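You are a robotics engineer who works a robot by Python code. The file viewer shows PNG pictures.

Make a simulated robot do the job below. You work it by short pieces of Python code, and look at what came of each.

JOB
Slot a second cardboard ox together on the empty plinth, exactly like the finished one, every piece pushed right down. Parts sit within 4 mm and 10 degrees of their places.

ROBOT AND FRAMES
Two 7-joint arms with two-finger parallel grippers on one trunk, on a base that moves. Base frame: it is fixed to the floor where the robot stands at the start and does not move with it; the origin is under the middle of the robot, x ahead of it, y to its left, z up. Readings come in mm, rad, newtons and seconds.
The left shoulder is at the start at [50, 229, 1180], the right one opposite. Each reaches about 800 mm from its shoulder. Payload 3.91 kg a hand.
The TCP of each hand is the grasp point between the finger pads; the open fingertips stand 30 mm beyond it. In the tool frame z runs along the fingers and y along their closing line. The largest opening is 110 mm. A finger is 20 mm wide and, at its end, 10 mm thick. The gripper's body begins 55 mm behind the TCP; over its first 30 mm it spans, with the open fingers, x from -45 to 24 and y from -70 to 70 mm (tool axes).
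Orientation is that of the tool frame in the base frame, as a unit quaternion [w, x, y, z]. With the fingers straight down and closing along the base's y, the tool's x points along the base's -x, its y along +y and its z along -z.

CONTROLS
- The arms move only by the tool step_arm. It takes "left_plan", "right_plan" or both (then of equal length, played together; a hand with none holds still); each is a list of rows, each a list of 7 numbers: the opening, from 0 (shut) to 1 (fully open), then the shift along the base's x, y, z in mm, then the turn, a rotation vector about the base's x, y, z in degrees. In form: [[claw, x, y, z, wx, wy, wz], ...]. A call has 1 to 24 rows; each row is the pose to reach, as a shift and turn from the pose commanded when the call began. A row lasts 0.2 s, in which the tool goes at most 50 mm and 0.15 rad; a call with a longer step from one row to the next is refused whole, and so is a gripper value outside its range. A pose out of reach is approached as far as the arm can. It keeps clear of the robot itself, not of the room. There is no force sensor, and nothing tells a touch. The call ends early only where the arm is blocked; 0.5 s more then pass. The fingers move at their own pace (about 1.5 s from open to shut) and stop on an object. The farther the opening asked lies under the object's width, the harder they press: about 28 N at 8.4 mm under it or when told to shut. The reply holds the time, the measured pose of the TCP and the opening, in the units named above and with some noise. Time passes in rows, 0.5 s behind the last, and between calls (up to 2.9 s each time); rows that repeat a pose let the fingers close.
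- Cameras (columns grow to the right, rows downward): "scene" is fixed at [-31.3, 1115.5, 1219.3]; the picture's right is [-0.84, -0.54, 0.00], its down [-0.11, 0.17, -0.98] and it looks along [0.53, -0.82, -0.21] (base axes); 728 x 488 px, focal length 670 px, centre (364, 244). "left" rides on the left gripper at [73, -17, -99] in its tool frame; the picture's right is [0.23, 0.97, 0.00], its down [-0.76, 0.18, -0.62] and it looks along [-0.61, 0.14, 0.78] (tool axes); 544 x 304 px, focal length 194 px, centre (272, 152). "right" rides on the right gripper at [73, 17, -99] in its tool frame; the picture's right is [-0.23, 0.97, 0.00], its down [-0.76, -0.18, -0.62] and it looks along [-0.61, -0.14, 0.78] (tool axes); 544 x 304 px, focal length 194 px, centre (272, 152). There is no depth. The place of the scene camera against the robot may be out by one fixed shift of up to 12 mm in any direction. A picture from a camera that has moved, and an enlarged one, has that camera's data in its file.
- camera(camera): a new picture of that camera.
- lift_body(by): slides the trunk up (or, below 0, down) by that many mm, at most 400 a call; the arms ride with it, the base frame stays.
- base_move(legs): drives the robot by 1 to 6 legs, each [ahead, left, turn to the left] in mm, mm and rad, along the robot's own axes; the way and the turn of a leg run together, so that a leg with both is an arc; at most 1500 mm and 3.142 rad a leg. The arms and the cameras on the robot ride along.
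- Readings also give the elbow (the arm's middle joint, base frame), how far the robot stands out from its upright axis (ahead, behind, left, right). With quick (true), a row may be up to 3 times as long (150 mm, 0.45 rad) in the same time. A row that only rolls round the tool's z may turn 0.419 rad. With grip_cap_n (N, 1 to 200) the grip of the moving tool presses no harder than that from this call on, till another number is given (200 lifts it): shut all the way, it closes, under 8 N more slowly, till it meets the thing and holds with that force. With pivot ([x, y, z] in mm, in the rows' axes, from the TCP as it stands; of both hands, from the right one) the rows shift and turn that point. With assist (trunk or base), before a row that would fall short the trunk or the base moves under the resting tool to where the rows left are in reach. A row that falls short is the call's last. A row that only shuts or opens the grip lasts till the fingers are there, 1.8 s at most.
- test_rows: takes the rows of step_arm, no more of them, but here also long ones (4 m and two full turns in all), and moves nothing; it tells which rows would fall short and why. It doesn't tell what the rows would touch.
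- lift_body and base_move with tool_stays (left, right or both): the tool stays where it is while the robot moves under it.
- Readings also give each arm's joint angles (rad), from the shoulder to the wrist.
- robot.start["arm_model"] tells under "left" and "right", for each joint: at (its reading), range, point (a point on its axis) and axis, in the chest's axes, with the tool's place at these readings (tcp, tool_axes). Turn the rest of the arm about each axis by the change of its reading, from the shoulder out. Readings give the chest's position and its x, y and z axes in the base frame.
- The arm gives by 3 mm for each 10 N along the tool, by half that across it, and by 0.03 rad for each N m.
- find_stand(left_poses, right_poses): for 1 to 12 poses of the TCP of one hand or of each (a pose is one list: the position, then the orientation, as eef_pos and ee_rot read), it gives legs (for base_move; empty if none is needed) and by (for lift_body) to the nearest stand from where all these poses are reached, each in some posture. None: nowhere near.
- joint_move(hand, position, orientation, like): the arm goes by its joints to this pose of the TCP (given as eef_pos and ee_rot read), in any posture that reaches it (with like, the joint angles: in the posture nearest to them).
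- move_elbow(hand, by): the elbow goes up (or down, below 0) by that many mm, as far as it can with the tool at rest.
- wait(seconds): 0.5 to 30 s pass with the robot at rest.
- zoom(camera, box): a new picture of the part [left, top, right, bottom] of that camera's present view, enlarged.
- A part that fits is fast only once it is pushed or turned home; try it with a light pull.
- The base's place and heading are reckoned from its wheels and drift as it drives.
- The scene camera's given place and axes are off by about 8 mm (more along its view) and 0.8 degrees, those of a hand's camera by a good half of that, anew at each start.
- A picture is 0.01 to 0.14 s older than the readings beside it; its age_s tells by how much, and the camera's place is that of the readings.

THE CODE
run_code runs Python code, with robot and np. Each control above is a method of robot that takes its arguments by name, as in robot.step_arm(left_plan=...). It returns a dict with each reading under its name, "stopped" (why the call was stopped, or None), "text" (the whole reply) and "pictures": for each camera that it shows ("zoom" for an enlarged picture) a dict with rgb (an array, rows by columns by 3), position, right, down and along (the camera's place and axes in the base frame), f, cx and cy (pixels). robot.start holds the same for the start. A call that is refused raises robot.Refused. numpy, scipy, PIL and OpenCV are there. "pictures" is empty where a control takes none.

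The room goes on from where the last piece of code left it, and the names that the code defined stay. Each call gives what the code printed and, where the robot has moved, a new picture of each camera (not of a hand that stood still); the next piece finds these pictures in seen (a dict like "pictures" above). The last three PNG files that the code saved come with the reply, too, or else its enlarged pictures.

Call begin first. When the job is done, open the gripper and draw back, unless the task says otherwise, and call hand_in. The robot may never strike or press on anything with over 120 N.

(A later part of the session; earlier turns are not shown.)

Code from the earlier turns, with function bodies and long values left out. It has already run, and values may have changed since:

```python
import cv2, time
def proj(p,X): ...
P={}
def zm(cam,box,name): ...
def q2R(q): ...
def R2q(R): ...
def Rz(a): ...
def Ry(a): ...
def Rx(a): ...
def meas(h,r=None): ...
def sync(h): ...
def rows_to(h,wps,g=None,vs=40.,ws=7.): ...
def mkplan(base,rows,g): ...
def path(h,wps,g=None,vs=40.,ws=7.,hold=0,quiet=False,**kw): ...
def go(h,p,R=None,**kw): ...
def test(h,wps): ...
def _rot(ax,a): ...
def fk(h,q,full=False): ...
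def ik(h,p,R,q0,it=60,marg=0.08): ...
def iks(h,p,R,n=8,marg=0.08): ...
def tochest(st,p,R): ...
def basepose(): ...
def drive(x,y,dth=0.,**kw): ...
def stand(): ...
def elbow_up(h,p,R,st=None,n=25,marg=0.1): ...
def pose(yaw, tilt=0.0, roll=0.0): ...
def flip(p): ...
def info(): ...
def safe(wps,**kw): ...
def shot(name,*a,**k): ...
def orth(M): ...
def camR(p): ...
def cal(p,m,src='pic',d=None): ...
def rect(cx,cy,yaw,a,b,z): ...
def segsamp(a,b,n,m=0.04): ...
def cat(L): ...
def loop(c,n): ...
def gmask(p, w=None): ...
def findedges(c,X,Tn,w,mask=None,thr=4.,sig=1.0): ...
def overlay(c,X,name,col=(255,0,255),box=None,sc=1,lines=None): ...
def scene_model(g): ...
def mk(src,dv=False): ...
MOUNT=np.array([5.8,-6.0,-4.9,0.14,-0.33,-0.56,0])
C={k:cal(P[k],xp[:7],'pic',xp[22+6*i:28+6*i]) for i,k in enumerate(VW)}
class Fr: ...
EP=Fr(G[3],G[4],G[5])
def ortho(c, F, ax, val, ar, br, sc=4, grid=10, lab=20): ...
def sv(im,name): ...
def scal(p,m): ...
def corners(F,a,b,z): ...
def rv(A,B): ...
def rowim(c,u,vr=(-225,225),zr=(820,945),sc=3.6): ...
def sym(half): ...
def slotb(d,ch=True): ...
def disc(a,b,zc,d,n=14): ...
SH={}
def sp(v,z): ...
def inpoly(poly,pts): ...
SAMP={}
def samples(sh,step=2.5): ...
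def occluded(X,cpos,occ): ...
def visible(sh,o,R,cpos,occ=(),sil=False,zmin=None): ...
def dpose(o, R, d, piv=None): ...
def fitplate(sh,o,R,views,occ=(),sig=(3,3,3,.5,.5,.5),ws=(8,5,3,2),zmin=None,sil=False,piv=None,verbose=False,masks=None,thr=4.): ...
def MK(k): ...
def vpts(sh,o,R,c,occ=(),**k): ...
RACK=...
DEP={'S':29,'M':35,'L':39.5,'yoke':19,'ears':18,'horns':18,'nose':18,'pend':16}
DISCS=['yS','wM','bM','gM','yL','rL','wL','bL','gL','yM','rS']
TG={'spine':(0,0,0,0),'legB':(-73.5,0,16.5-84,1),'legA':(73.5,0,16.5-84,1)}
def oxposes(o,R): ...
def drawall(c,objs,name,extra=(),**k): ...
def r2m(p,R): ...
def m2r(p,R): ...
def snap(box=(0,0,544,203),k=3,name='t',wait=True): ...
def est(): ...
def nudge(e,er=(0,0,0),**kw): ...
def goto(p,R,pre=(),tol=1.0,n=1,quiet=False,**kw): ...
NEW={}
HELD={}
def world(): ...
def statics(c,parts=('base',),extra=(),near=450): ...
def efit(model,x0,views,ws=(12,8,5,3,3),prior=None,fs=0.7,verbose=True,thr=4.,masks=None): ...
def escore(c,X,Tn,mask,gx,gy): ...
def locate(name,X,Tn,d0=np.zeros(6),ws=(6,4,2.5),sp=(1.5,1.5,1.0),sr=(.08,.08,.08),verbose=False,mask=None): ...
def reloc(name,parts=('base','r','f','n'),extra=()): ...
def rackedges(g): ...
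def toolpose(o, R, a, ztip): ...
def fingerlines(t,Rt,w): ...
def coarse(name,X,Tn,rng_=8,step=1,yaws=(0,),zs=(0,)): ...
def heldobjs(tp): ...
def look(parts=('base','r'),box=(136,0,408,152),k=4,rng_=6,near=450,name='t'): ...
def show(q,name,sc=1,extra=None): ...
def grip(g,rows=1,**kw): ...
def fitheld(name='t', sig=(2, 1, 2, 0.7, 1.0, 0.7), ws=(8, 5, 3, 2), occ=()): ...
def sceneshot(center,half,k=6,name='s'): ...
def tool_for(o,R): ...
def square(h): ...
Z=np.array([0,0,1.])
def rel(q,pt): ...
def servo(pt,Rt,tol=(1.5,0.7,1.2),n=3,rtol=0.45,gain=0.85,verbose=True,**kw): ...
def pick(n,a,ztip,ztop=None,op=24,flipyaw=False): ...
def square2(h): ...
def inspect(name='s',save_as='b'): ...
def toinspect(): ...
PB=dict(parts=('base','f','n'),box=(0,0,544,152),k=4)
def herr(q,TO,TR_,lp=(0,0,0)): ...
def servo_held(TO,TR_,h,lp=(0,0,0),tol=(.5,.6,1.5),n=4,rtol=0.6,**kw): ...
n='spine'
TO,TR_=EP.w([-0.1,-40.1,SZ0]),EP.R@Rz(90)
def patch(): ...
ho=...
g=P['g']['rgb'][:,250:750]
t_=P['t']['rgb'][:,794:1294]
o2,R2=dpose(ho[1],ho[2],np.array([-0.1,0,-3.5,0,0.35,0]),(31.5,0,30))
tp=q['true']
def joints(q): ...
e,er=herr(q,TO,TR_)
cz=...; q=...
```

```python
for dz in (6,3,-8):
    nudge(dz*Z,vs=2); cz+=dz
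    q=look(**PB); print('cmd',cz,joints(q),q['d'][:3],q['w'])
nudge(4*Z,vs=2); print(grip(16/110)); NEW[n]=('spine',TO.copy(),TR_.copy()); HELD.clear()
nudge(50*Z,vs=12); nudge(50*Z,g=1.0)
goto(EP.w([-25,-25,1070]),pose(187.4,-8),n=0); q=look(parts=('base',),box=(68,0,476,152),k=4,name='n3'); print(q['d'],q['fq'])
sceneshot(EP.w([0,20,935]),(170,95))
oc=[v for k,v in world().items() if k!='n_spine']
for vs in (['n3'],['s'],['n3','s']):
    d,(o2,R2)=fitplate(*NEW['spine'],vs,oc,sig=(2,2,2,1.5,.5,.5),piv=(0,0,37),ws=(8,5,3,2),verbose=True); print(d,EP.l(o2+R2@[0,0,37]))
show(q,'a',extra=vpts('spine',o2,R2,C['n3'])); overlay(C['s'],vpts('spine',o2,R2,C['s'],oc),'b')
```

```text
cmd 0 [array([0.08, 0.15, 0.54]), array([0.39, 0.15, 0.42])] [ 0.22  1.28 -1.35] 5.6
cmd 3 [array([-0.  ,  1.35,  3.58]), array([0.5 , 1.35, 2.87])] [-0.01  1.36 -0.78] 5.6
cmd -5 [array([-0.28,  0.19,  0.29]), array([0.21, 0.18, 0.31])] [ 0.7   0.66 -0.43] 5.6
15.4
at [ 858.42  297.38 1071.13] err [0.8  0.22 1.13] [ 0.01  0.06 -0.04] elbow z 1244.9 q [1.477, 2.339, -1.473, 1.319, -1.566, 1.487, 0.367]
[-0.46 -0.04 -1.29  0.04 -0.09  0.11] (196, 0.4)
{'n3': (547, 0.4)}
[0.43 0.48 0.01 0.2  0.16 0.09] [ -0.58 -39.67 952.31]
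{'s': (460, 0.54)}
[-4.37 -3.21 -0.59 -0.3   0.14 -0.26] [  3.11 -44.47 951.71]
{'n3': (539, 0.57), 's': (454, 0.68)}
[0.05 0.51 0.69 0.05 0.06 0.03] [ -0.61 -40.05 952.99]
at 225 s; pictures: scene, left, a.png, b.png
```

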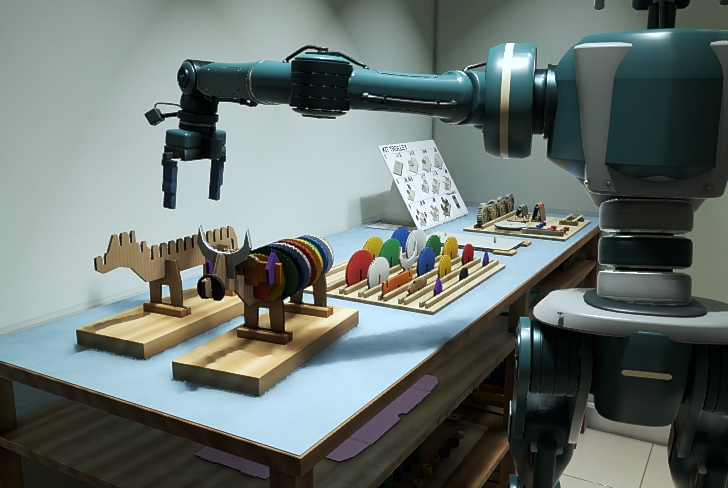

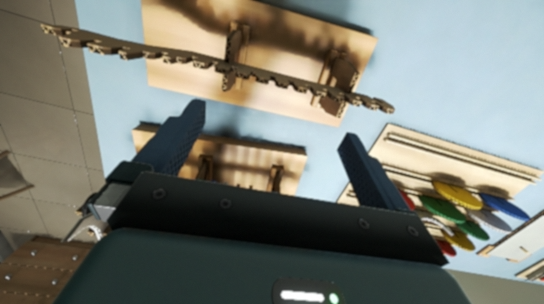

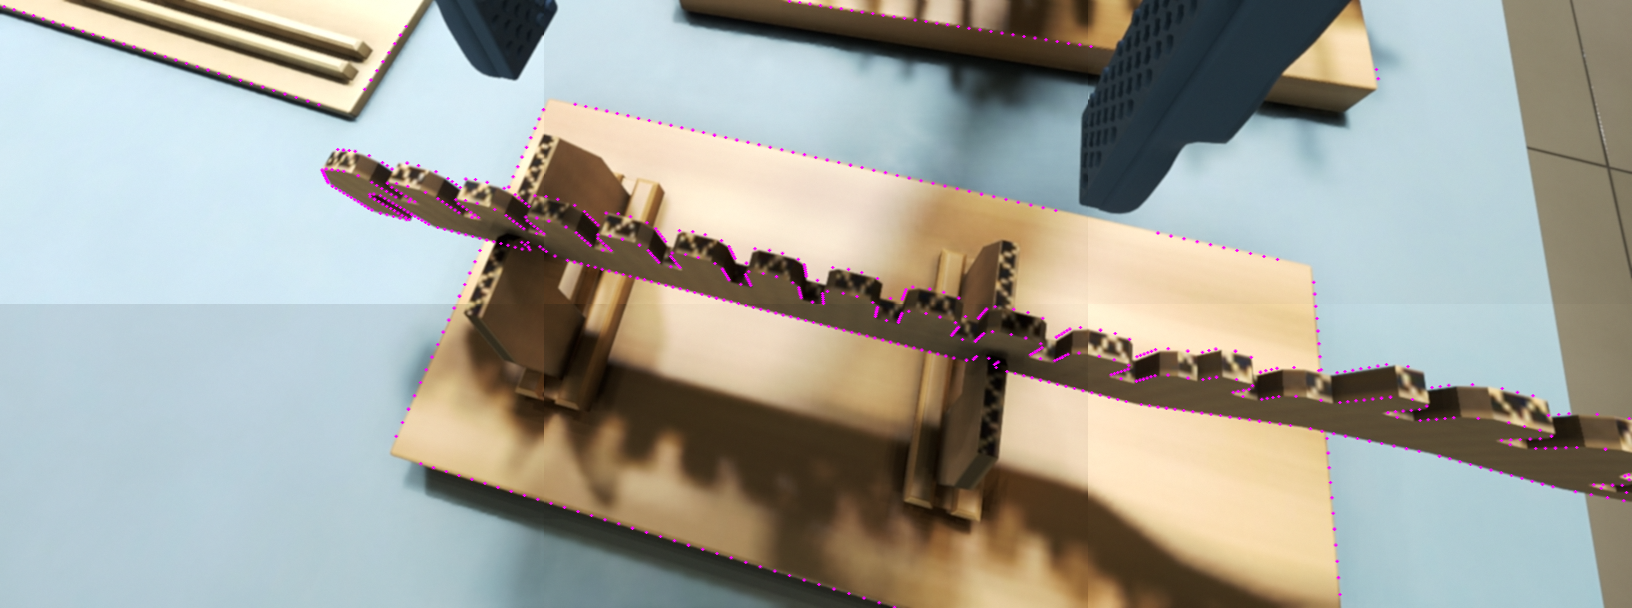

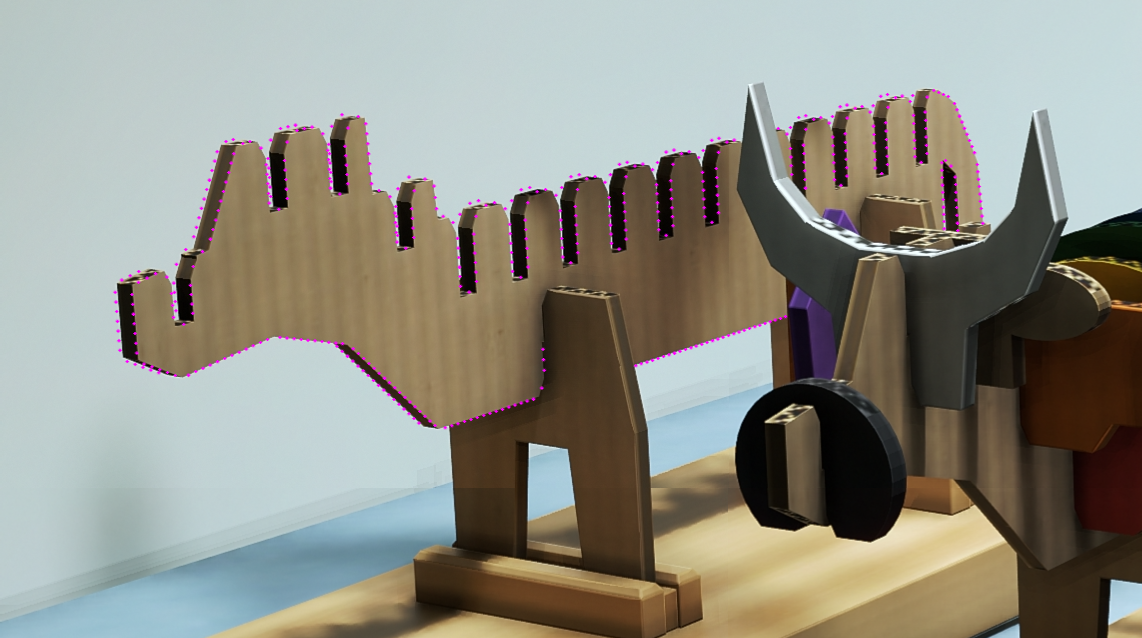

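```python
NEW['spine']=('spine',EP.w([-0.55,-39.9,915.4]),EP.R@Rz(90))
def target(n):
    _,o,R=NEW['spine']; sh,to,tR=oxposes(o,R)[n]
    if TG[n][3]: tR=tR@Rz(180)
    return to,tR
def slipcheck(name='t'):
    # shift of the held piece's top rim in the hand picture since gripping, px at zoom 4
    g=P['g']; q=P[name]; sh,o,R=heldobjs(g['pic'])[0]; c=cal(g,MOUNT); poly=SH[sh]
    pts=np.vstack([np.c_[poly[:,0],np.full(len(poly),y),poly[:,1]] for y in (-2.5,2.5)])@R.T+o
    m=np.zeros(g['rgb'].shape[:2],np.uint8); N=len(poly)
    uv=proj(c,pts)
    for i in range(N):
        j=(i+1)%N
        if min(poly[i,1],poly[j,1])>0.5*poly[:,1].max(): cv2.fillConvexPoly(m,uv[[i,j,j+N,i+N]].astype(np.int32),1)
    m[:25]=0; ys,xs=np.where(m)
    hp=lambda im:(lambda x:cv2.GaussianBlur(x,(0,0),1.2)-cv2.GaussianBlur(x,(0,0),6))(np.log(20+im.astype(np.float32).mean(2)))
    A=hp(g['rgb']); B=hp(q['rgb']); ox=int(round(q['cx']-g['cx'])); oy=int(round(q['cy']-g['cy'])); a=A[ys,xs]; a=a-a.mean(); best=(-1,0,0)
    for dy in range(-24,25):
        for dx in range(-12,13):
            b=B[np.clip(ys+oy+dy,0,B.shape[0]-1),np.clip(xs+ox+dx,0,B.shape[1]-1)]; b=b-b.mean(); s=a@b/np.sqrt((a@a)*(b@b)+1e-9)
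            if s>best[0]: best=(round(float(s),2),dx,dy)
    return best
PB=dict(parts=('base','n'),box=(68,0,476,152),k=4)
def approach(n,hh,TO=None,TR_=None,zsafe=1130):
    if TO is None: TO,TR_=target(n)
    pt,Rt=tool_for(TO,TR_); t0,R0_=est()
    goto(pt+[0,0,hh+14],Rt,pre=[(np.r_[pt[:2],max(zsafe,pt[2]+hh+40)],Rt)],n=0,quiet=True,vs=35)
    q=look(rng_=8,**PB); e,er=herr(q,TO,TR_); print(' first',e-[0,0,hh],er,q['d'][:3],q['fq'],'slip',slipcheck())
    if np.abs(e[:2]).max()>10: raise RuntimeError('big')
    nudge(-EP.R@(e-[0,0,hh]),-0.7*EP.R@er,vs=10)
    return servo_held(TO,TR_,hh,tol=(.9,.9,2.5),rtol=0.6,n=3,**PB),TO,TR_
def lower(q,TO,TR_,hs,lp=(0,0,25)):
    for hh in hs:
        e,er=herr(q,TO,TR_,lp); nudge(-EP.R@(e*[.6,.6,1]-[0,0,hh]),vs=3.5)
        q=look(**PB); e,er=herr(q,TO,TR_,lp); print(' want',hh,'is',e,er,q['d'][:3],q['fq'],'slip',slipcheck())
        if hh>0 and e[2]>hh+2.5: raise RuntimeError('stuck')
    return q
def release(n,TO,TR_,op=11,up=35):
    w=grip(op/110); NEW[n]=(HELD[n][0],TO.copy(),TR_.copy()); HELD.clear(); nudge(up*Z,vs=8); print(' released',w)
n='rL'; pick(n,0,82-16); toinspect(); x,h=inspect(); print(HELD[n][1],h[1])
```

```text
hover err [ 1.11 -4.01  5.75] [ 0.15 -1.05  0.92] (217, 0.66)
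 servo err [-0.86  1.9   1.61] [-0.16  0.03 -0.05] d [ 0.46 -1.03 -0.53] (205, 0.49)
 servo err [-0.18  0.39  1.41] [-0.08  0.08 -0.08] d [ 1.05 -1.79  1.18] (132, 0.65)
 servo err [-0.16  0.49  0.48] [-0.08  0.07 -0.04] d [ 1.14 -0.89  0.93] (129, 0.49)
 gripped 5.2 [-0.38  0.05 -0.43] [-0.09  0.11 -0.1 ] (123, 0.63)
 lifted w 5.2 [ 0.24  0.   96.43] elbow [639.0, 245.1, 1242.2]
inspect: cam shift [-0.53 -0.6 ] piece vs fingers: a -0.49 z -0.32 turn 0.10 {'s': (189, 0.35)}
[ 0.24  0.   96.43] [ 0.85 -0.   96.76]
at 242 s; pictures: scene, left, b.png
```

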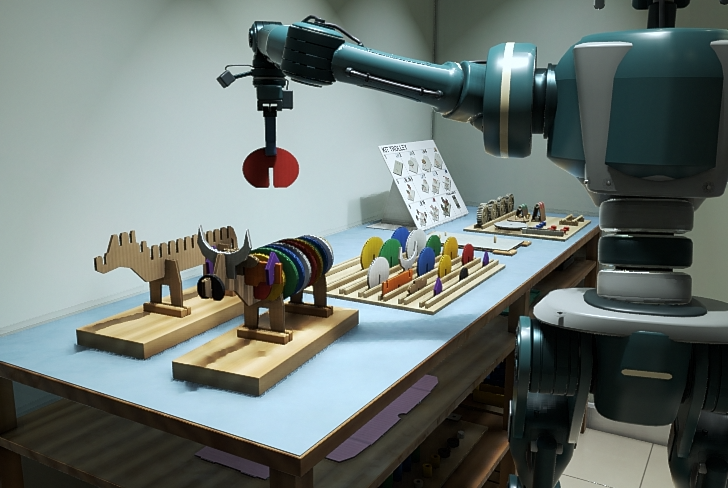

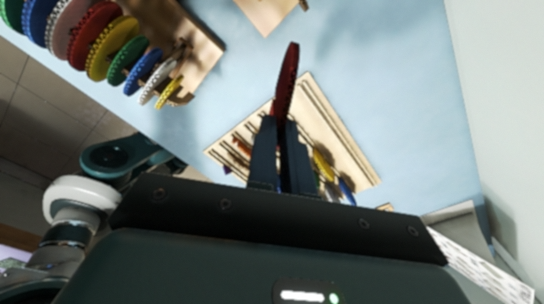

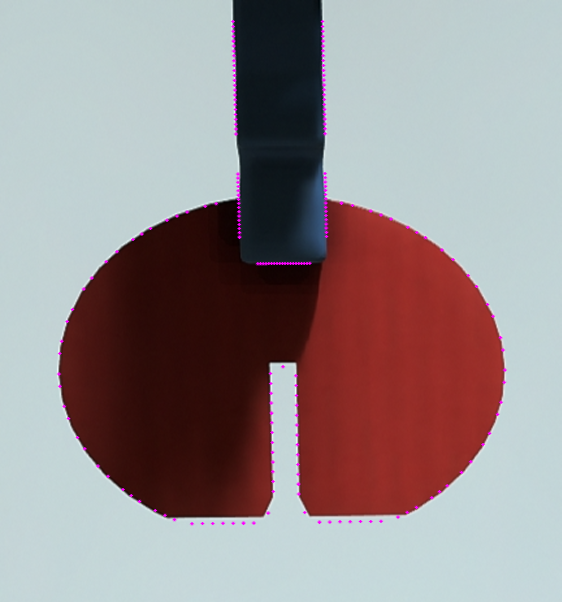

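```python
HELD[n]=square2(h)
q,TO,TR_=approach(n,66)
show(q,'a',extra=vpts(*heldobjs(q['true'])[0],C['t']))
q=lower(q,TO,TR_,[44,28,14,4])
sceneshot(TO+[0,0,40],(90,65)); overlay(C['s'],vpts(*heldobjs(q['true'])[0],C['s'],list(world().values())),'b',sc=1.3)
```

```text
first [-1.27  1.44 12.3 ] [ 0.48 -0.2   0.23] [-0.87 -1.49  0.75] (760, 0.64) slip (0.89, 0, 0)
 held err [ 0.75 -1.39 -0.88] [-0.21  0.01 -0.26] d [ 0.56 -1.05 -1.04] (735, 0.63)
 held err [-0.65 -0.88  1.19] [-0.15  0.01 -0.27] d [ 0.23 -1.04 -1.84] (733, 0.65)
 want 44 is [ 0.75 -0.43 42.85] [-0.19 -0.01 -0.25] [ 1.04 -0.7  -1.05] (693, 0.72) slip (0.91, 0, 0)
 want 28 is [ 0.82 -1.24 27.83] [-0.19  0.06 -0.24] [ 0.72  0.13 -1.7 ] (627, 0.64) slip (0.91, 0, 0)
 want 14 is [ 0.91 -0.1  14.22] [-0.16  0.09 -0.52] [ 0.92 -1.36 -1.59] (566, 0.62) slip (0.91, 0, 0)
 want 4 is [ 0.12 -0.29  5.18] [-0.27 -0.02 -0.16] [ 0.04 -2.73  0.83] (500, 0.94) slip (0.91, 0, 0)
at 254 s; pictures: scene, left, a.png, b.png
```

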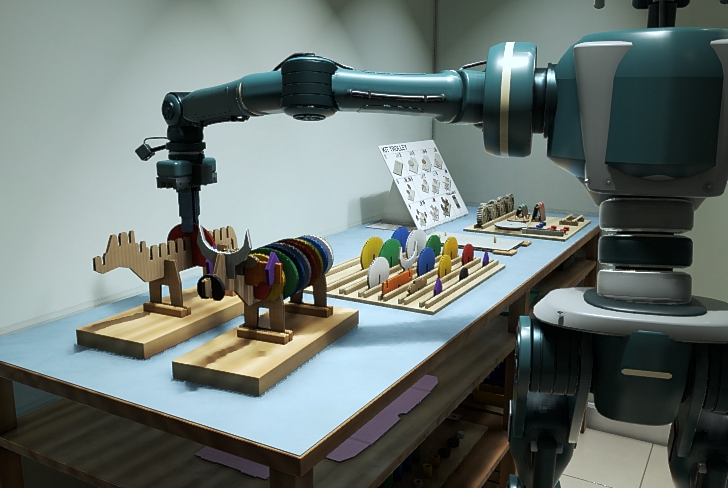

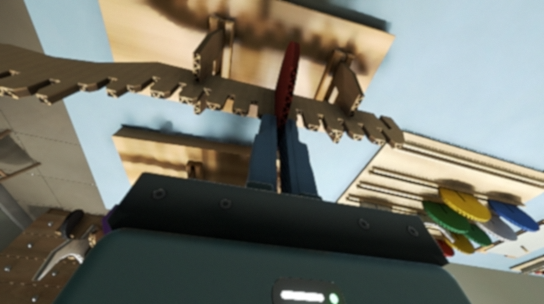

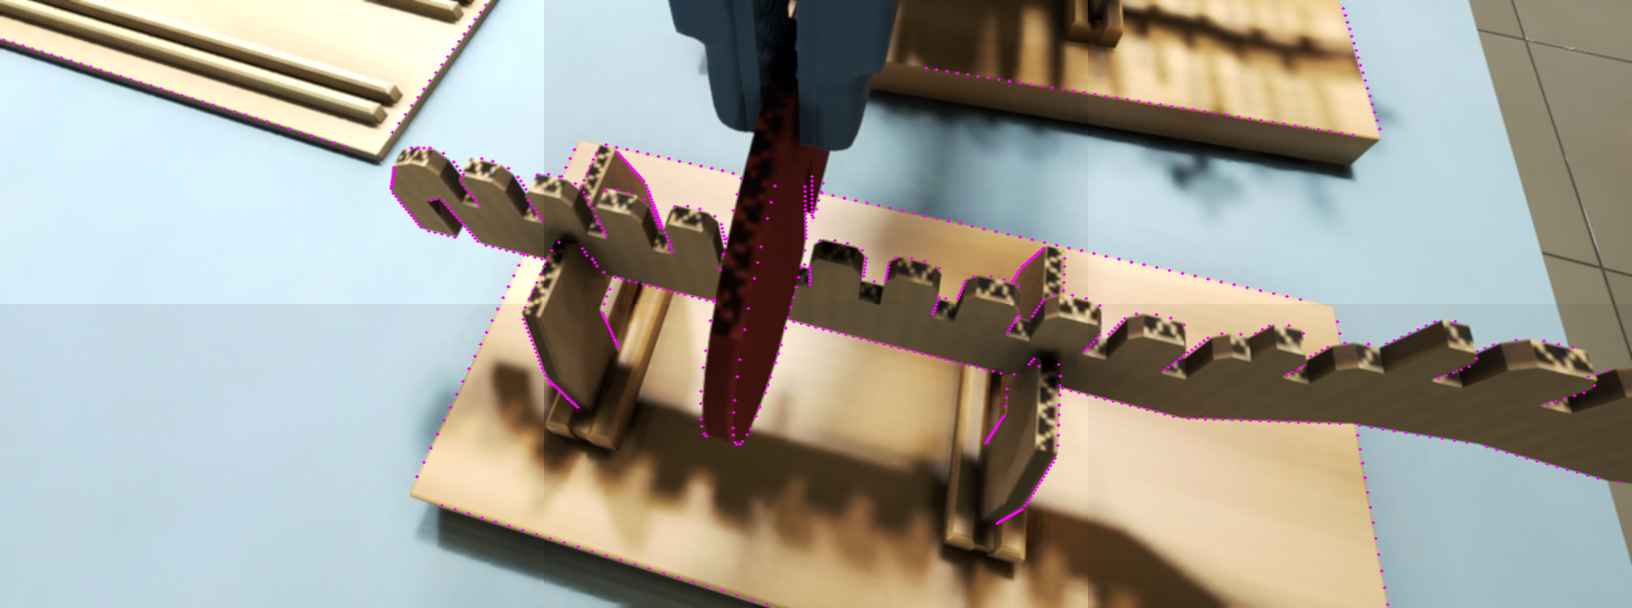

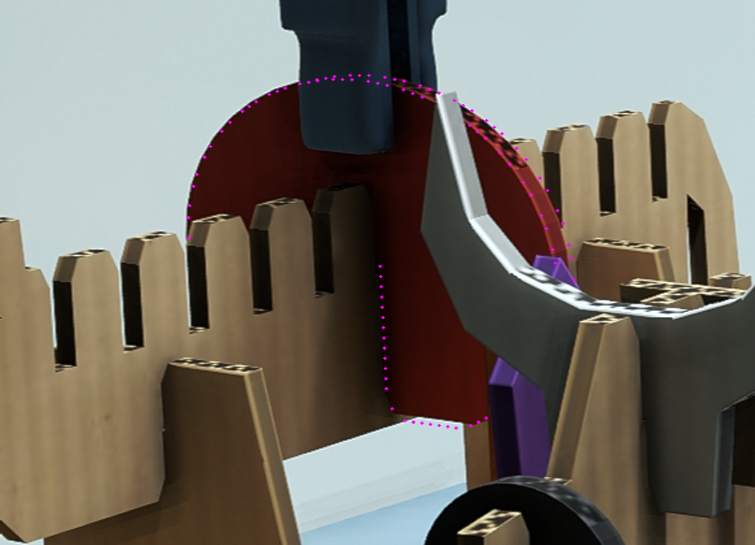

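```python
nudge(-7*Z,vs=2); q=look(**PB); print(herr(q,TO,TR_,(0,0,40)),q['d'][:3],slipcheck())
nudge(2*Z,vs=2); release(n,TO,TR_)
def check(n,name='t',parts=('base','n'),verbose=True):
    keep=NEW.pop(n); HELD.clear()
    q=snap(PB['box'],4,name); X,Tn=statics(C[name],parts,[keep]); d0=coarse(name,X,Tn,5,1); locate(name,X,Tn,d0,ws=(4,2.5,2),sp=(2,2,1.2),sr=(.1,.1,.15)); q['X']=X
    NEW[n]=keep; oc=[v for k,v in world().items() if k!='n_'+n]
    sceneshot(keep[1]+[0,0,30],(75,55)); d,(o2,R2)=fitplate(*keep,[name,'s'],oc,sig=(.7,.7,4,1,1,1),ws=(10,6,3,2),piv=(0,0,30))
    print(' check',n,'shift a,n,z',d[:3],'turn',d[3:],efit.q); return q,(keep[0],o2,R2),oc
q,ob,oc=check(n); show(q,'a',extra=vpts(*ob,C['t'],oc)); overlay(C['s'],vpts(*ob,C['s'],oc),'b',sc=1.3)
```

```text
(array([ 0.1 , -0.33, -2.12]), array([-0.03,  0.1 , -0.29])) [ 1.85 -1.51 -0.68] (0.91, 0, 0)
 released 11.2
 check rL shift a,n,z [ 0.5   0.24 -1.29] turn [ 0.5  -1.08  0.2 ] {'t': (67, 0.28), 's': (70, 0.47)}
at 259 s; pictures: scene, left, a.png, b.png
```

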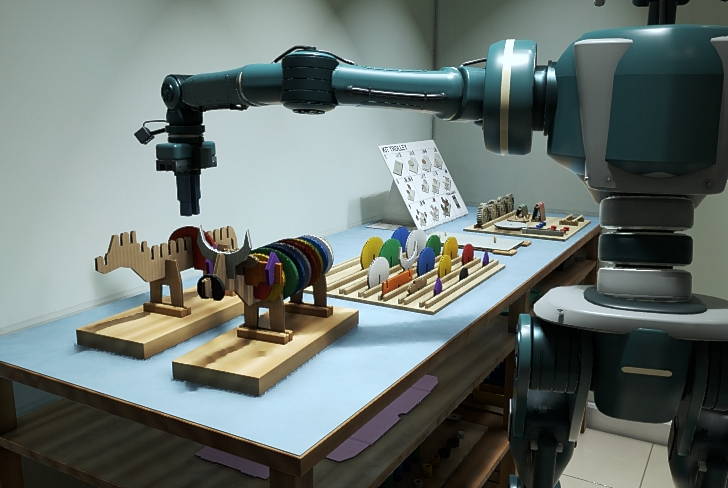

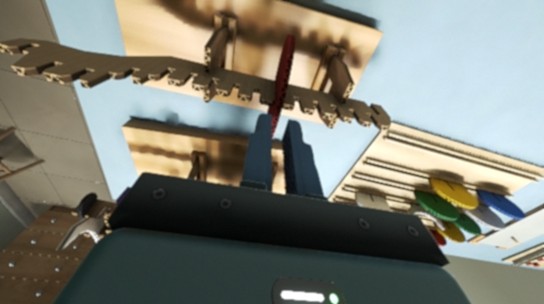

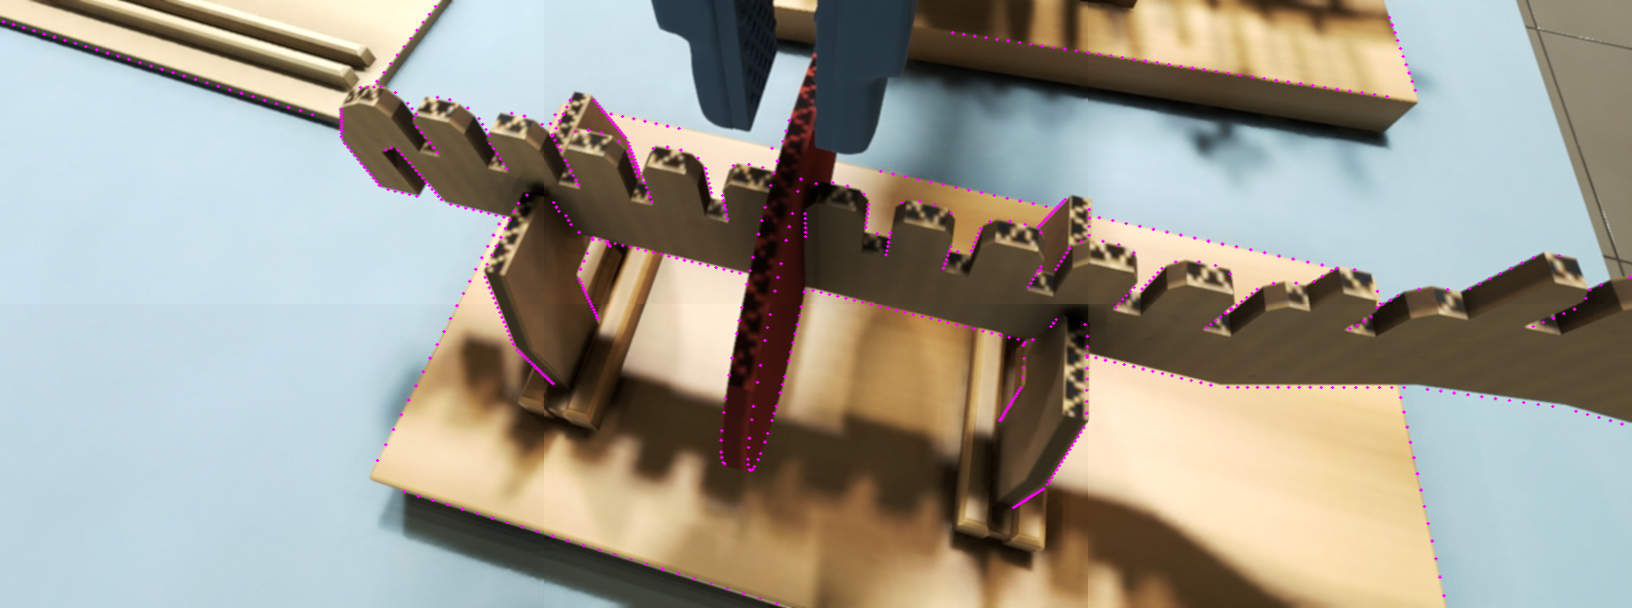

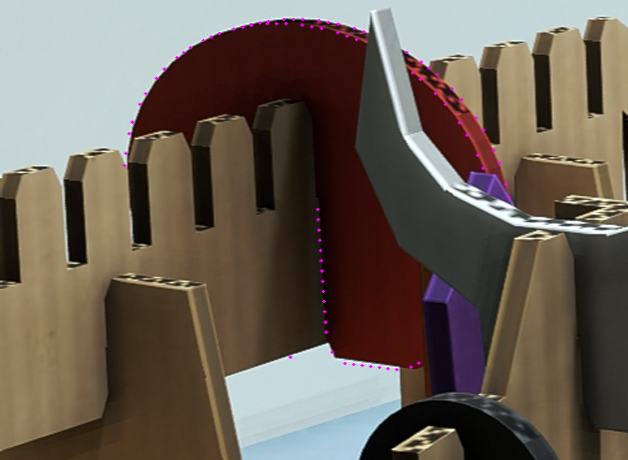

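```python
for k in ('S','M','L','nose','yoke','ears','horns','pend'):
    p_=SH[k].copy(); p_[:,1]=np.where(np.abs(p_[:,1]-5)<1e-6,6.5,np.maximum(p_[:,1],1.5)); SH[k]=p_
p_=SH['spine'].copy(); p_[p_[:,1]>45,1]-=0.8; SH['spine']=p_; SAMP.clear()
for k in DISCS: TG[k]=(TG[k][0],0,TG[k][2]-1.0,1)
NEW['rL']=('L',*target('rL'))
TOP={'S':60,'M':72,'L':82}; GD={'S':12,'M':12.5,'L':16}
def do_disc(n,press=True,ims=True):
    sh=RACK[n][0]; pick(n,0,TOP[sh]-GD[sh]); toinspect(); x,h=inspect(save_as=None)
    if abs(x[2])>2 or abs(x[3])>3 or abs(x[4])>2: raise RuntimeError('in-hand pose odd')
    HELD[n]=square2(h); D=DEP[sh]
    # height at which the fingertips would meet the teeth
    hmin=(D+24.0)-(HELD[n][1][2]-31); print(' fingertips meet teeth at h =',hmin)
    q,TO,TR_=approach(n,D+26)
    last=max(hmin+1.5,3.0 if press else 1.0)
    q=lower(q,TO,TR_,[D+3,D-12,last] if D-12>last+6 else [D+3,last])
    if press:
        e,er=herr(q,TO,TR_,(0,0,25)); nudge(-(e[2]+3)*Z,vs=2); q=look(**PB); print(' pressed',herr(q,TO,TR_,(0,0,40))[0],slipcheck()); nudge(2*Z,vs=2)
    release(n,TO,TR_)
    q,ob,oc=check(n)
    im=overlay(C['s'],vpts(*ob,C['s'],oc),None); im2=cv2.resize(show(q,None,extra=vpts(*ob,C['t'],oc)),None,fx=.6,fy=.6,interpolation=cv2.INTER_AREA)
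    H=im2.shape[0]; im=cv2.resize(im,(int(im.shape[1]*H/im.shape[0]),H)); sv(np.hstack([im2,im]),'r_'+n)
t=time.time(); do_disc('yL'); print(time.time()-t)
```

```text
hover err [ 1.86 -1.09 10.78] [ 0.78 -1.19  0.48] (232, 0.68)
 servo err [-0.86  0.23 -0.24] [-0.03 -0.3  -0.14] d [ 0.43 -0.92  0.94] (207, 0.79)
 servo err [-1.29  0.05 -0.87] [-0.11 -0.39 -0.25] d [ 0.38 -0.27 -0.77] (153, 0.6)
 servo err [-0.5  -0.87  0.65] [-0.   -0.15 -0.04] d [ 0.35 -2.03 -0.27] (155, 0.62)
 gripped 5.6 [0.73 0.19 0.73] [-0.09  0.14 -0.22] (146, 0.64)
 lifted w 5.6 [-0.87  0.   95.27] elbow [682.1, 103.3, 1206.1]
inspect: cam shift [-0.74 -0.25] piece vs fingers: a -0.26 z -1.28 turn 0.03 {'s': (199, 0.3)}
 fingertips meet teeth at h = -2.046319325806678
 first [ 2.74  1.06 12.42] [ 0.35  0.1  -0.11] [-0.56 -0.75 -0.26] (767, 0.85) slip (0.91, 0, 0)
 held err [-1.24 -1.09  0.05] [-0.03 -0.1  -0.11] d [ 1.   -1.97 -0.83] (751, 0.7)
 held err [-0.36 -0.5   0.16] [-0.07 -0.1  -0.09] d [ 1.67 -0.36 -0.01] (747, 0.84)
 want 42.5 is [-1.44 -0.13 43.17] [ 0.03 -0.14 -0.08] [ 0.99 -0.92 -1.05] (701, 0.71) slip (0.93, 0, 0)
 want 27.5 is [-0.05 -0.17 26.71] [-0.06 -0.16  0.13] [ 1.18 -0.26 -0.63] (680, 0.77) slip (0.94, 0, 0)
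 want 3.0 is [ 0.05 -0.26  2.01] [ 0.02 -0.3   0.53] [ 1.22 -0.72 -0.8 ] (577, 0.85) slip (0.93, 0, 0)
 pressed [ 0.07 -0.08 -1.56] (0.93, 0, 0)
 released 11.3
 check yL shift a,n,z [ 0.29  0.63 -0.31] turn [ 0.17 -0.64  0.37] {'t': (70, 0.2), 's': (53, 0.37)}
89.31699991226196
at 291 s; pictures: scene, left, r_yL.png
```

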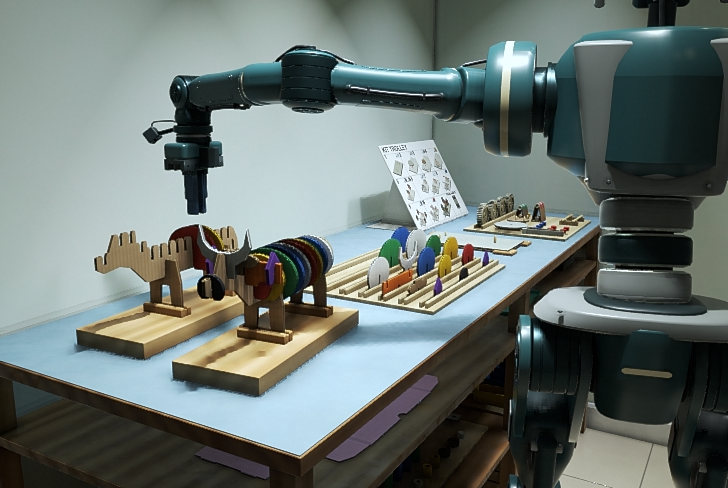

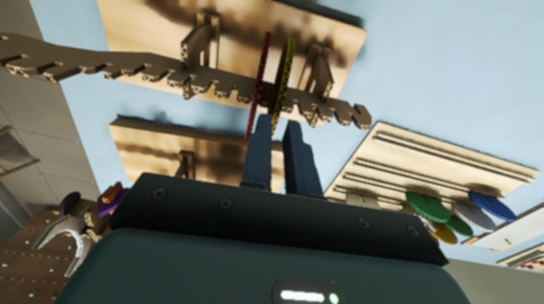

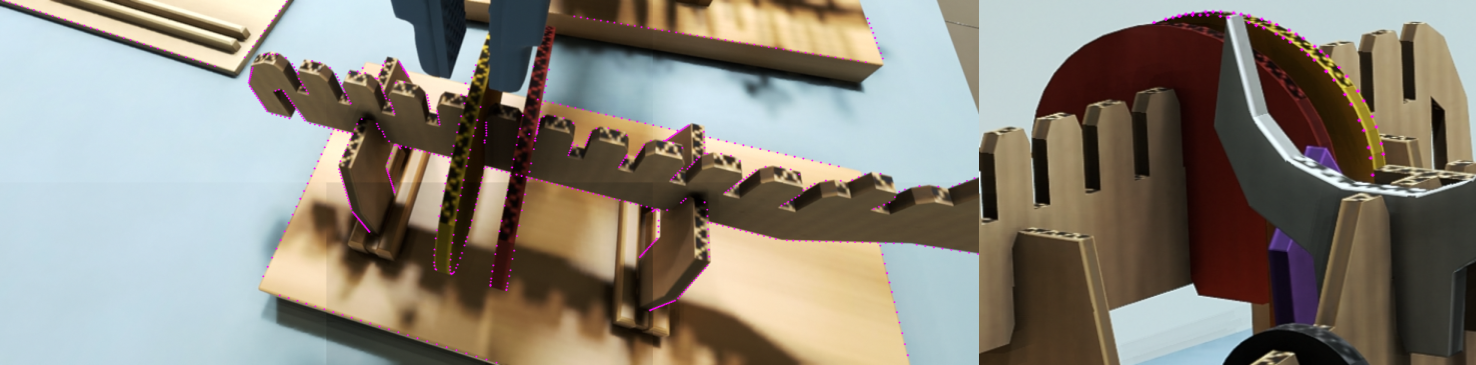

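```python
do_disc('gM'); do_disc('bM')
```

```text
hover err [ 1.17 -3.59  6.94] [ 0.54 -1.21 -0.43] (274, 0.42)
 servo err [-1.55  0.74  0.56] [-0.12 -0.36 -0.02] d [ 1.27 -1.73  0.97] (275, 0.49)
 servo err [-0.08  0.24  1.06] [ 0.31 -0.02  0.01] d [ 1.28 -3.04 -0.74] (199, 0.4)
 gripped 5.3 [-0.25  0.05 -1.01] [ 0.31 -0.    0.01] (191, 0.49)
 lifted w 5.3 [ 0.74  0.   90.51] elbow [659.1, -35.2, 1182.0]
inspect: cam shift [0.31 0.27] piece vs fingers: a -0.26 z -0.87 turn 0.04 {'s': (176, 0.43)}
 fingertips meet teeth at h = -1.3754916151472685
 first [ 0.46 -0.17 12.94] [-0.06 -0.14  0.09] [0.13 0.85 0.05] (820, 0.64) slip (0.9, 0, 0)
 held err [-0.34  0.49 -0.01] [-0.06 -0.13  0.11] d [-0.21 -0.47 -1.91] (841, 0.68)
 want 38 is [-0.11 -0.46 38.99] [0.34 0.1  0.09] [ 1.89 -1.1   0.13] (756, 0.6) slip (0.92, 0, 0)
 want 23 is [-0.56  0.28 21.65] [0.38 0.12 0.09] [ 1.38  0.3  -0.36] (654, 0.58) slip (0.91, 0, 0)
 want 3.0 is [ 0.49 -0.34  3.08] [0.33 0.09 0.06] [ 1.69  0.88 -1.19] (581, 0.84) slip (0.85, 0, 0)
 pressed [ 0.8  -0.52 -0.36] (0.85, 0, 0)
 released 11.3
 check gM shift a,n,z [0.21 0.5  0.35] turn [ 0.45 -0.58  0.61] {'t': (59, 0.24), 's': (33, 0.45)}
 hover err [-1.41 -0.56  7.91] [ 0.83 -1.28 -0.71] (239, 0.59)
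 servo err [-0.24 -0.09  0.34] [ 0.06 -0.4   0.06] d [-0.23 -0.99  0.36] (232, 0.54)
 servo err [ 0.67 -1.72  0.83] [-0.   -0.35  0.03] d [ 0.08 -1.6   0.76] (182, 0.53)
 servo err [ 0.85  0.46 -0.19] [0.21 0.36 0.05] d [ 2.02 -0.98 -0.32] (181, 0.58)
 servo err [ 0.   -0.16  0.92] [0.13 0.38 0.04] d [ 0.35 -0.83 -0.1 ] (185, 0.58)
 gripped 5.2 [ 0.21  0.35 -0.96] [-0.04 -0.01  0.01] (183, 0.62)
 lifted w 5.2 [-0.27  0.   90.46] elbow [683.1, 110.8, 1204.8]
inspect: cam shift [-0.79 -0.38] piece vs fingers: a -0.40 z -1.19 turn 0.03 {'s': (177, 0.44)}
 fingertips meet teeth at h = -1.6473753919968743
 first [ 2.21  0.91 13.85] [ 0.07 -0.04  0.15] [ 1.37  0.08 -0.23] (846, 0.66) slip (0.85, 0, 0)
 held err [ 0.05 -0.18 -0.71] [ 0.09 -0.02  0.15] d [ 0.45  0.44 -0.28] (802, 0.66)
 want 38 is [-2.21 -0.17 37.02] [ 0.14 -0.03  0.14] [ 0.76 -0.81 -0.04] (734, 0.65) slip (0.91, 0, 0)
 want 23 is [ 0.24 -0.84 23.69] [ 0.06 -0.03  0.18] [-0.08 -1.22  0.45] (680, 0.68) slip (0.93, 0, 0)
 want 3.0 is [ 0.63 -0.69  3.23] [-0.05  0.07  0.23] [1.45 0.87 0.58] (590, 0.72) slip (0.91, 0, 0)
 pressed [ 0.37 -0.44 -0.7 ] (0.91, 0, 0)
 released 11.4
 check bM shift a,n,z [0.49 0.62 0.11] turn [ 0.13 -0.13  0.75] {'t': (59, 0.27), 's': (45, 0.35)}
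at 355 s; pictures: scene, left, r_gM.png, r_bM.png
```

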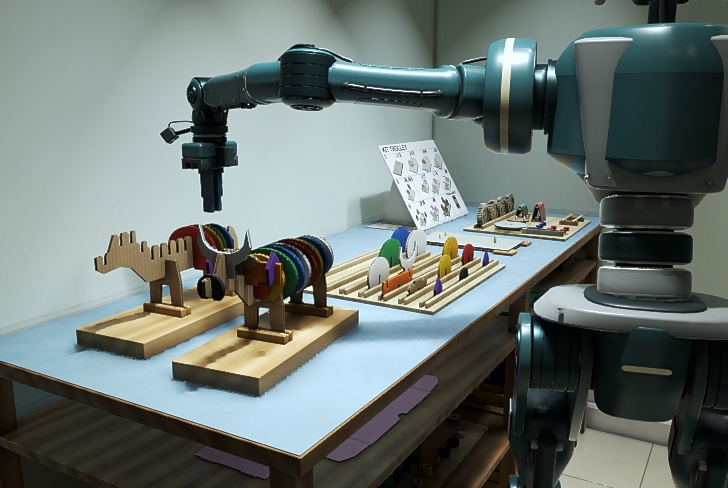

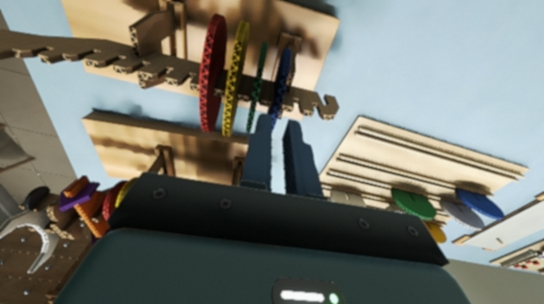

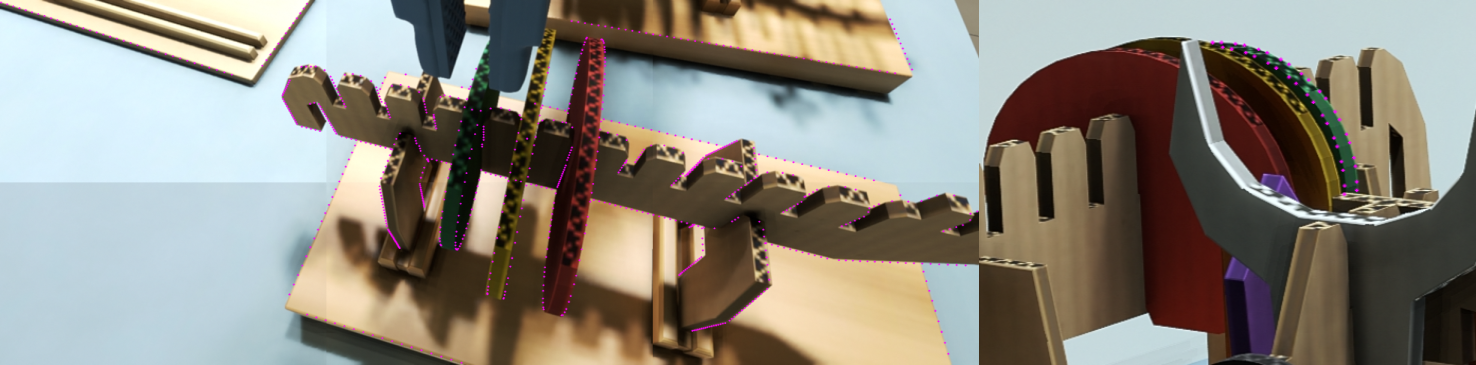

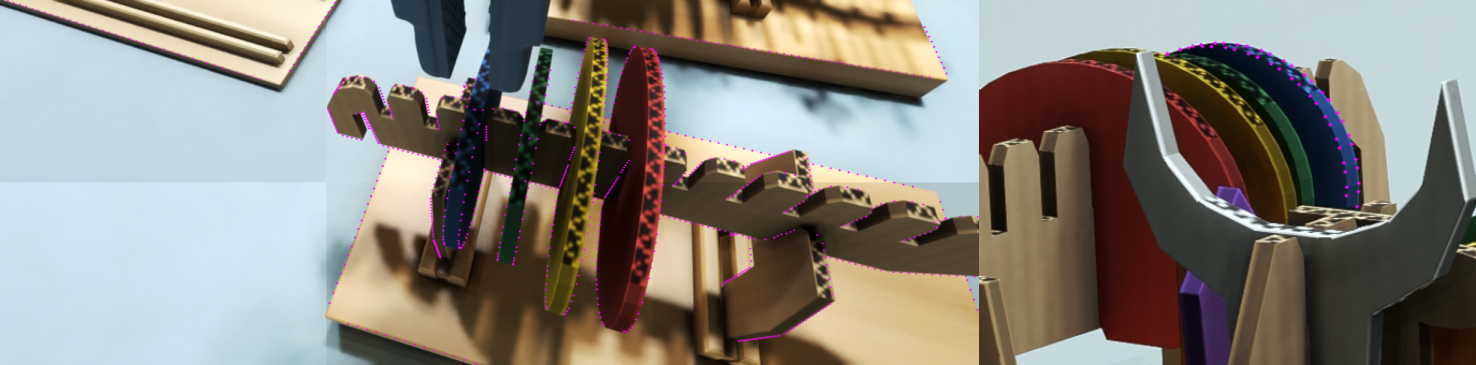

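```python
def lower(q,TO,TR_,hs,lp=(0,0,10)):
    for j,hh in enumerate(hs):
        for it in range(4):
            e,er=herr(q,TO,TR_,lp); nudge(-EP.R@(e*[.7,.7,1]-[0,0,hh]),vs=3.5)
            q=look(**PB); e,er=herr(q,TO,TR_,lp); print(' want',hh,'is',e,er,q['fq'],'slip',slipcheck())
            if hh>0 and e[2]>hh+2.5: raise RuntimeError('stuck')
            if j>0 or np.abs(e[:2]).max()<1.0: break
    return q
do_disc('wL'); do_disc('bL')
```

```text
hover err [-0.32 -0.84  7.93] [ 0.09 -1.26  0.25] (240, 0.54)
 servo err [-0.23 -0.05  0.47] [ 0.16 -0.13 -0.07] d [ 1.03 -1.58  0.51] (230, 0.54)
 servo err [ 1.36 -0.36  1.1 ] [ 0.23 -0.17 -0.08] d [ 0.13 -2.02  1.07] (160, 0.61)
 servo err [ 0.01 -0.24  0.35] [ 0.34 -0.06 -0.  ] d [ 0.35 -2.37  0.21] (159, 0.38)
 gripped 5.4 [ 0.29  0.05 -0.41] [ 0.33 -0.05 -0.01] (149, 0.39)
 lifted w 5.4 [ 0.25  0.   96.41] elbow [658.9, -39.2, 1184.7]
inspect: cam shift [-1.44 -1.  ] piece vs fingers: a 0.29 z -0.57 turn 0.02 {'s': (195, 0.32)}
 fingertips meet teeth at h = -2.485550576846819
 first [ 0.37 -0.08 12.97] [ 0.18 -0.19  0.07] [ 1.18 -1.02  0.03] (756, 0.81) slip (0.92, 0, 0)
 held err [-0.38 -1.87 -0.24] [-0.05  0.21  0.06] d [ 1.54 -1.43 -0.49] (728, 0.77)
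 held err [-0.41  0.47 -0.21] [-0.03  0.24  0.07] d [ 0.77 -0.15 -1.65] (732, 0.8)
 want 42.5 is [ 0.18  1.01 42.72] [-0.08  0.22  0.09] (659, 0.85) slip (0.9, 1, 0)
 want 42.5 is [ 0.39  0.26 42.7 ] [-0.12  0.17  0.12] (662, 0.84) slip (0.9, 1, 0)
 want 27.5 is [ 0.56  0.88 26.41] [0.03 0.28 0.05] (612, 0.87) slip (0.91, 1, 0)
 want 3.0 is [-0.34 -0.55  4.18] [-0.1   0.24  0.07] (498, 1.01) slip (0.91, 0, 0)
 pressed [-0.04 -0.54 -1.57] (0.92, 0, 0)
 released 11.2
 check wL shift a,n,z [ 1.23  0.23 -0.35] turn [-0.07  0.13 -0.06] {'t': (60, 0.49), 's': (72, 0.43)}
 hover err [-0.71 -2.    8.12] [ 0.8  -2.65  1.14] (132, 0.3)
 servo err [ 0.48 -0.04  1.48] [0.11 0.2  0.01] d [ 0.71 -2.12  1.  ] (125, 0.29)
 servo err [0.63 0.22 0.95] [0.11 0.2  0.04] d [ 2.   -3.12  0.21] (96, 0.19)
 gripped 5.1 [ 0.2  -0.97 -1.24] [0.07 0.3  0.03] (68, 0.18)
 lifted w 5.1 [-0.05  0.   97.24] elbow [648.5, -58.3, 1180.7]
inspect: cam shift [-0.21 -0.39] piece vs fingers: a 0.00 z 0.28 turn -0.07 {'s': (198, 0.4)}
 fingertips meet teeth at h = -2.460349312655069
 first [ 0.57  0.69 13.19] [0.1  0.12 0.03] [ 0.42 -0.17  0.95] (776, 0.8) slip (0.95, 0, 0)
 held err [-0.06 -0.61 -0.06] [0.11 0.14 0.01] d [ 0.96 -0.1  -0.69] (749, 0.87)
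 want 42.5 is [-0.12 -0.99 42.52] [ 0.08  0.36 -0.08] (704, 0.79) slip (0.93, 0, 0)
 want 27.5 is [ 0.46 -0.76 26.1 ] [ 0.2   0.13 -0.02] (629, 0.71) slip (0.91, 0, 1)
 want 3.0 is [-0.03  0.06  2.58] [ 0.13  0.18 -0.  ] (501, 0.64) slip (0.9, 0, 0)
 pressed [ 0.06  0.05 -1.57] (0.9, 0, 0)
 released 11.3
 check bL shift a,n,z [ 0.21 -0.06 -0.46] turn [0.17 0.25 0.01] {'t': (69, 0.32), 's': (83, 0.46)}
at 420 s; pictures: scene, left, r_wL.png, r_bL.png
```

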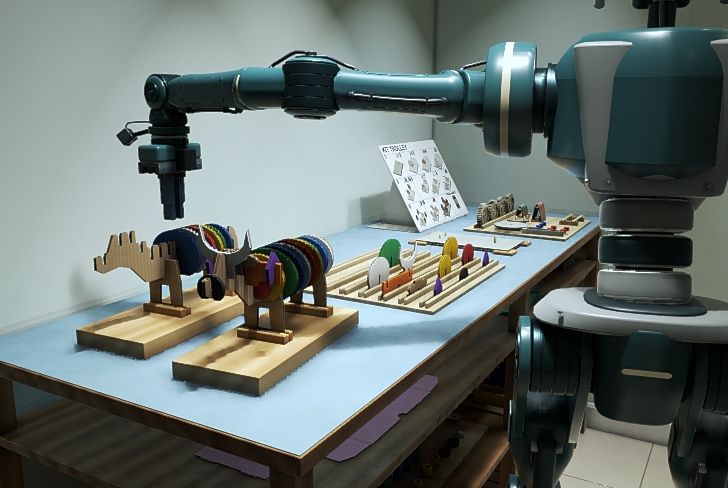

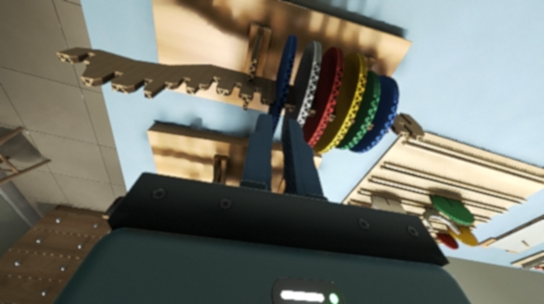

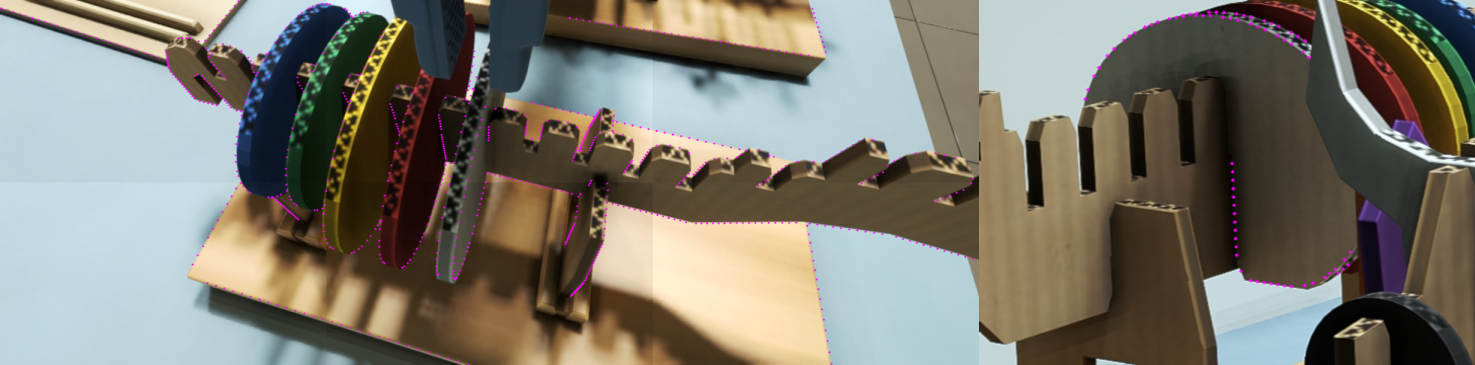

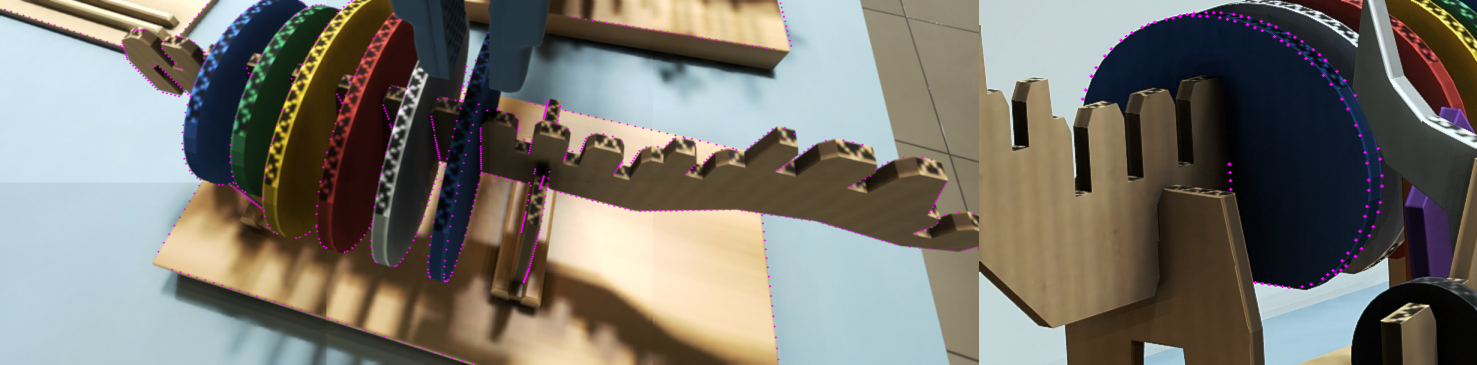

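```python
do_disc('gL'); do_disc('wM',press=False)
```

```text
hover err [ 2.25 -1.37 12.29] [ 0.61 -0.94  0.09] (151, 0.45)
 servo err [-0.14  0.28 -1.4 ] [ 0.15 -0.28 -0.22] d [ 0.46 -1.43 -0.33] (139, 0.37)
 servo err [-1.38 -0.15 -2.27] [ 0.18 -0.33 -0.23] d [ 1.27 -2.01 -0.29] (98, 0.52)
 servo err [ 0.21  0.35 -0.14] [-0.1   0.05  0.13] d [ 1.42 -0.91 -0.64] (100, 0.62)
 gripped 5.5 [ 0.01  0.12 -0.82] [-0.08  0.09  0.24] (88, 0.52)
 lifted w 5.5 [-0.13  0.   96.82] elbow [682.1, 114.8, 1213.6]
inspect: cam shift [-0.4  0.2] piece vs fingers: a -0.53 z 0.53 turn -0.08 {'s': (199, 0.32)}
 fingertips meet teeth at h = -1.792481159857104
 first [-1.02 -1.15 12.59] [0.2  0.11 0.05] [ 0.92 -0.39  0.08] (785, 0.73) slip (0.92, 0, 0)
 held err [ 0.52 -0.18  0.9 ] [0.25 0.02 0.05] d [-0.15 -0.46 -1.5 ] (762, 0.68)
 want 42.5 is [ 0.6  -0.09 41.94] [0.32 0.08 0.07] (679, 0.76) slip (0.85, 1, 1)
 want 27.5 is [ 0.41  0.93 25.48] [0.21 0.   0.14] (603, 0.8) slip (0.88, 1, 0)
 want 3.0 is [ 0.18 -0.21  4.11] [0.35 0.1  0.04] (474, 0.68) slip (0.88, 1, 0)
 pressed [-0.1  -0.15 -1.4 ] (0.89, 1, 0)
 released 11.4
 check gL shift a,n,z [-0.11 -0.33 -0.24] turn [0.52 0.02 0.18] {'t': (50, 0.59), 's': (81, 0.59)}
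 hover err [ 0.08 -0.29  9.39] [ 0.9  -0.48  0.25] (173, 0.65)
 servo err [ 0.21 -1.06  0.51] [-0.12 -0.07 -0.17] d [ 0.6  -1.2  -0.07] (170, 0.61)
 servo err [ 0.33  0.58 -1.28] [-0.17 -0.04 -0.16] d [ 0.65 -1.59 -0.31] (122, 0.56)
 servo err [ 0.05 -0.71 -0.33] [-0.21  0.01 -0.07] d [ 0.31 -1.47  0.88] (117, 0.55)
 gripped 5.5 [ 0.71 -0.05  0.37] [-0.2   0.03 -0.07] (113, 0.44)
 lifted w 5.5 [-1.02  0.   89.12] elbow [637.4, 245.2, 1248.1]
inspect: cam shift [-0.16  5.4 ] piece vs fingers: a -0.45 z -2.08 turn 0.01 {'s': (174, 0.39)}
 fingertips meet teeth at h = -1.2067298178227475
 first [ 0.72  0.29 11.88] [ 0.18  0.01 -0.  ] [ 0.31 -1.41 -0.93] (814, 0.73) slip (0.84, 1, 17)
 held err [-0.73  0.54  0.77] [0.19 0.   0.01] d [ 0.14 -0.19 -1.03] (757, 0.78)
 want 38 is [ 0.65  0.09 38.02] [ 0.07 -0.13  0.08] (741, 0.65) slip (0.84, 1, 17)
 want 23 is [-0.06 -0.75 23.63] [0.   0.08 0.13] (635, 0.75) slip (0.85, 1, 17)
 want 1.0 is [ 0.79 -0.58  4.62] [-0.16 -0.05  0.15] (524, 0.91) slip (0.85, 1, 17)
Traceback (most recent call last):
  File "code64", line 2, in <module>
    do_disc('gL'); do_disc('wM',press=False)
                   ~~~~~~~^^^^^^^^^^^^^^^^^^
  File "code61", line 16, in do_disc
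    q=lower(q,TO,TR_,[D+3,D-12,last] if D-12>last+6 else [D+3,last])
  File "code63", line 7, in lower
    if hh>0 and e[2]>hh+2.5: raise RuntimeError('stuck')
                             ^^^^^^^^^^^^^^^^^^^^^^^^^^^
RuntimeError: stuck
at 479 s; pictures: scene, left, r_gL.png
```

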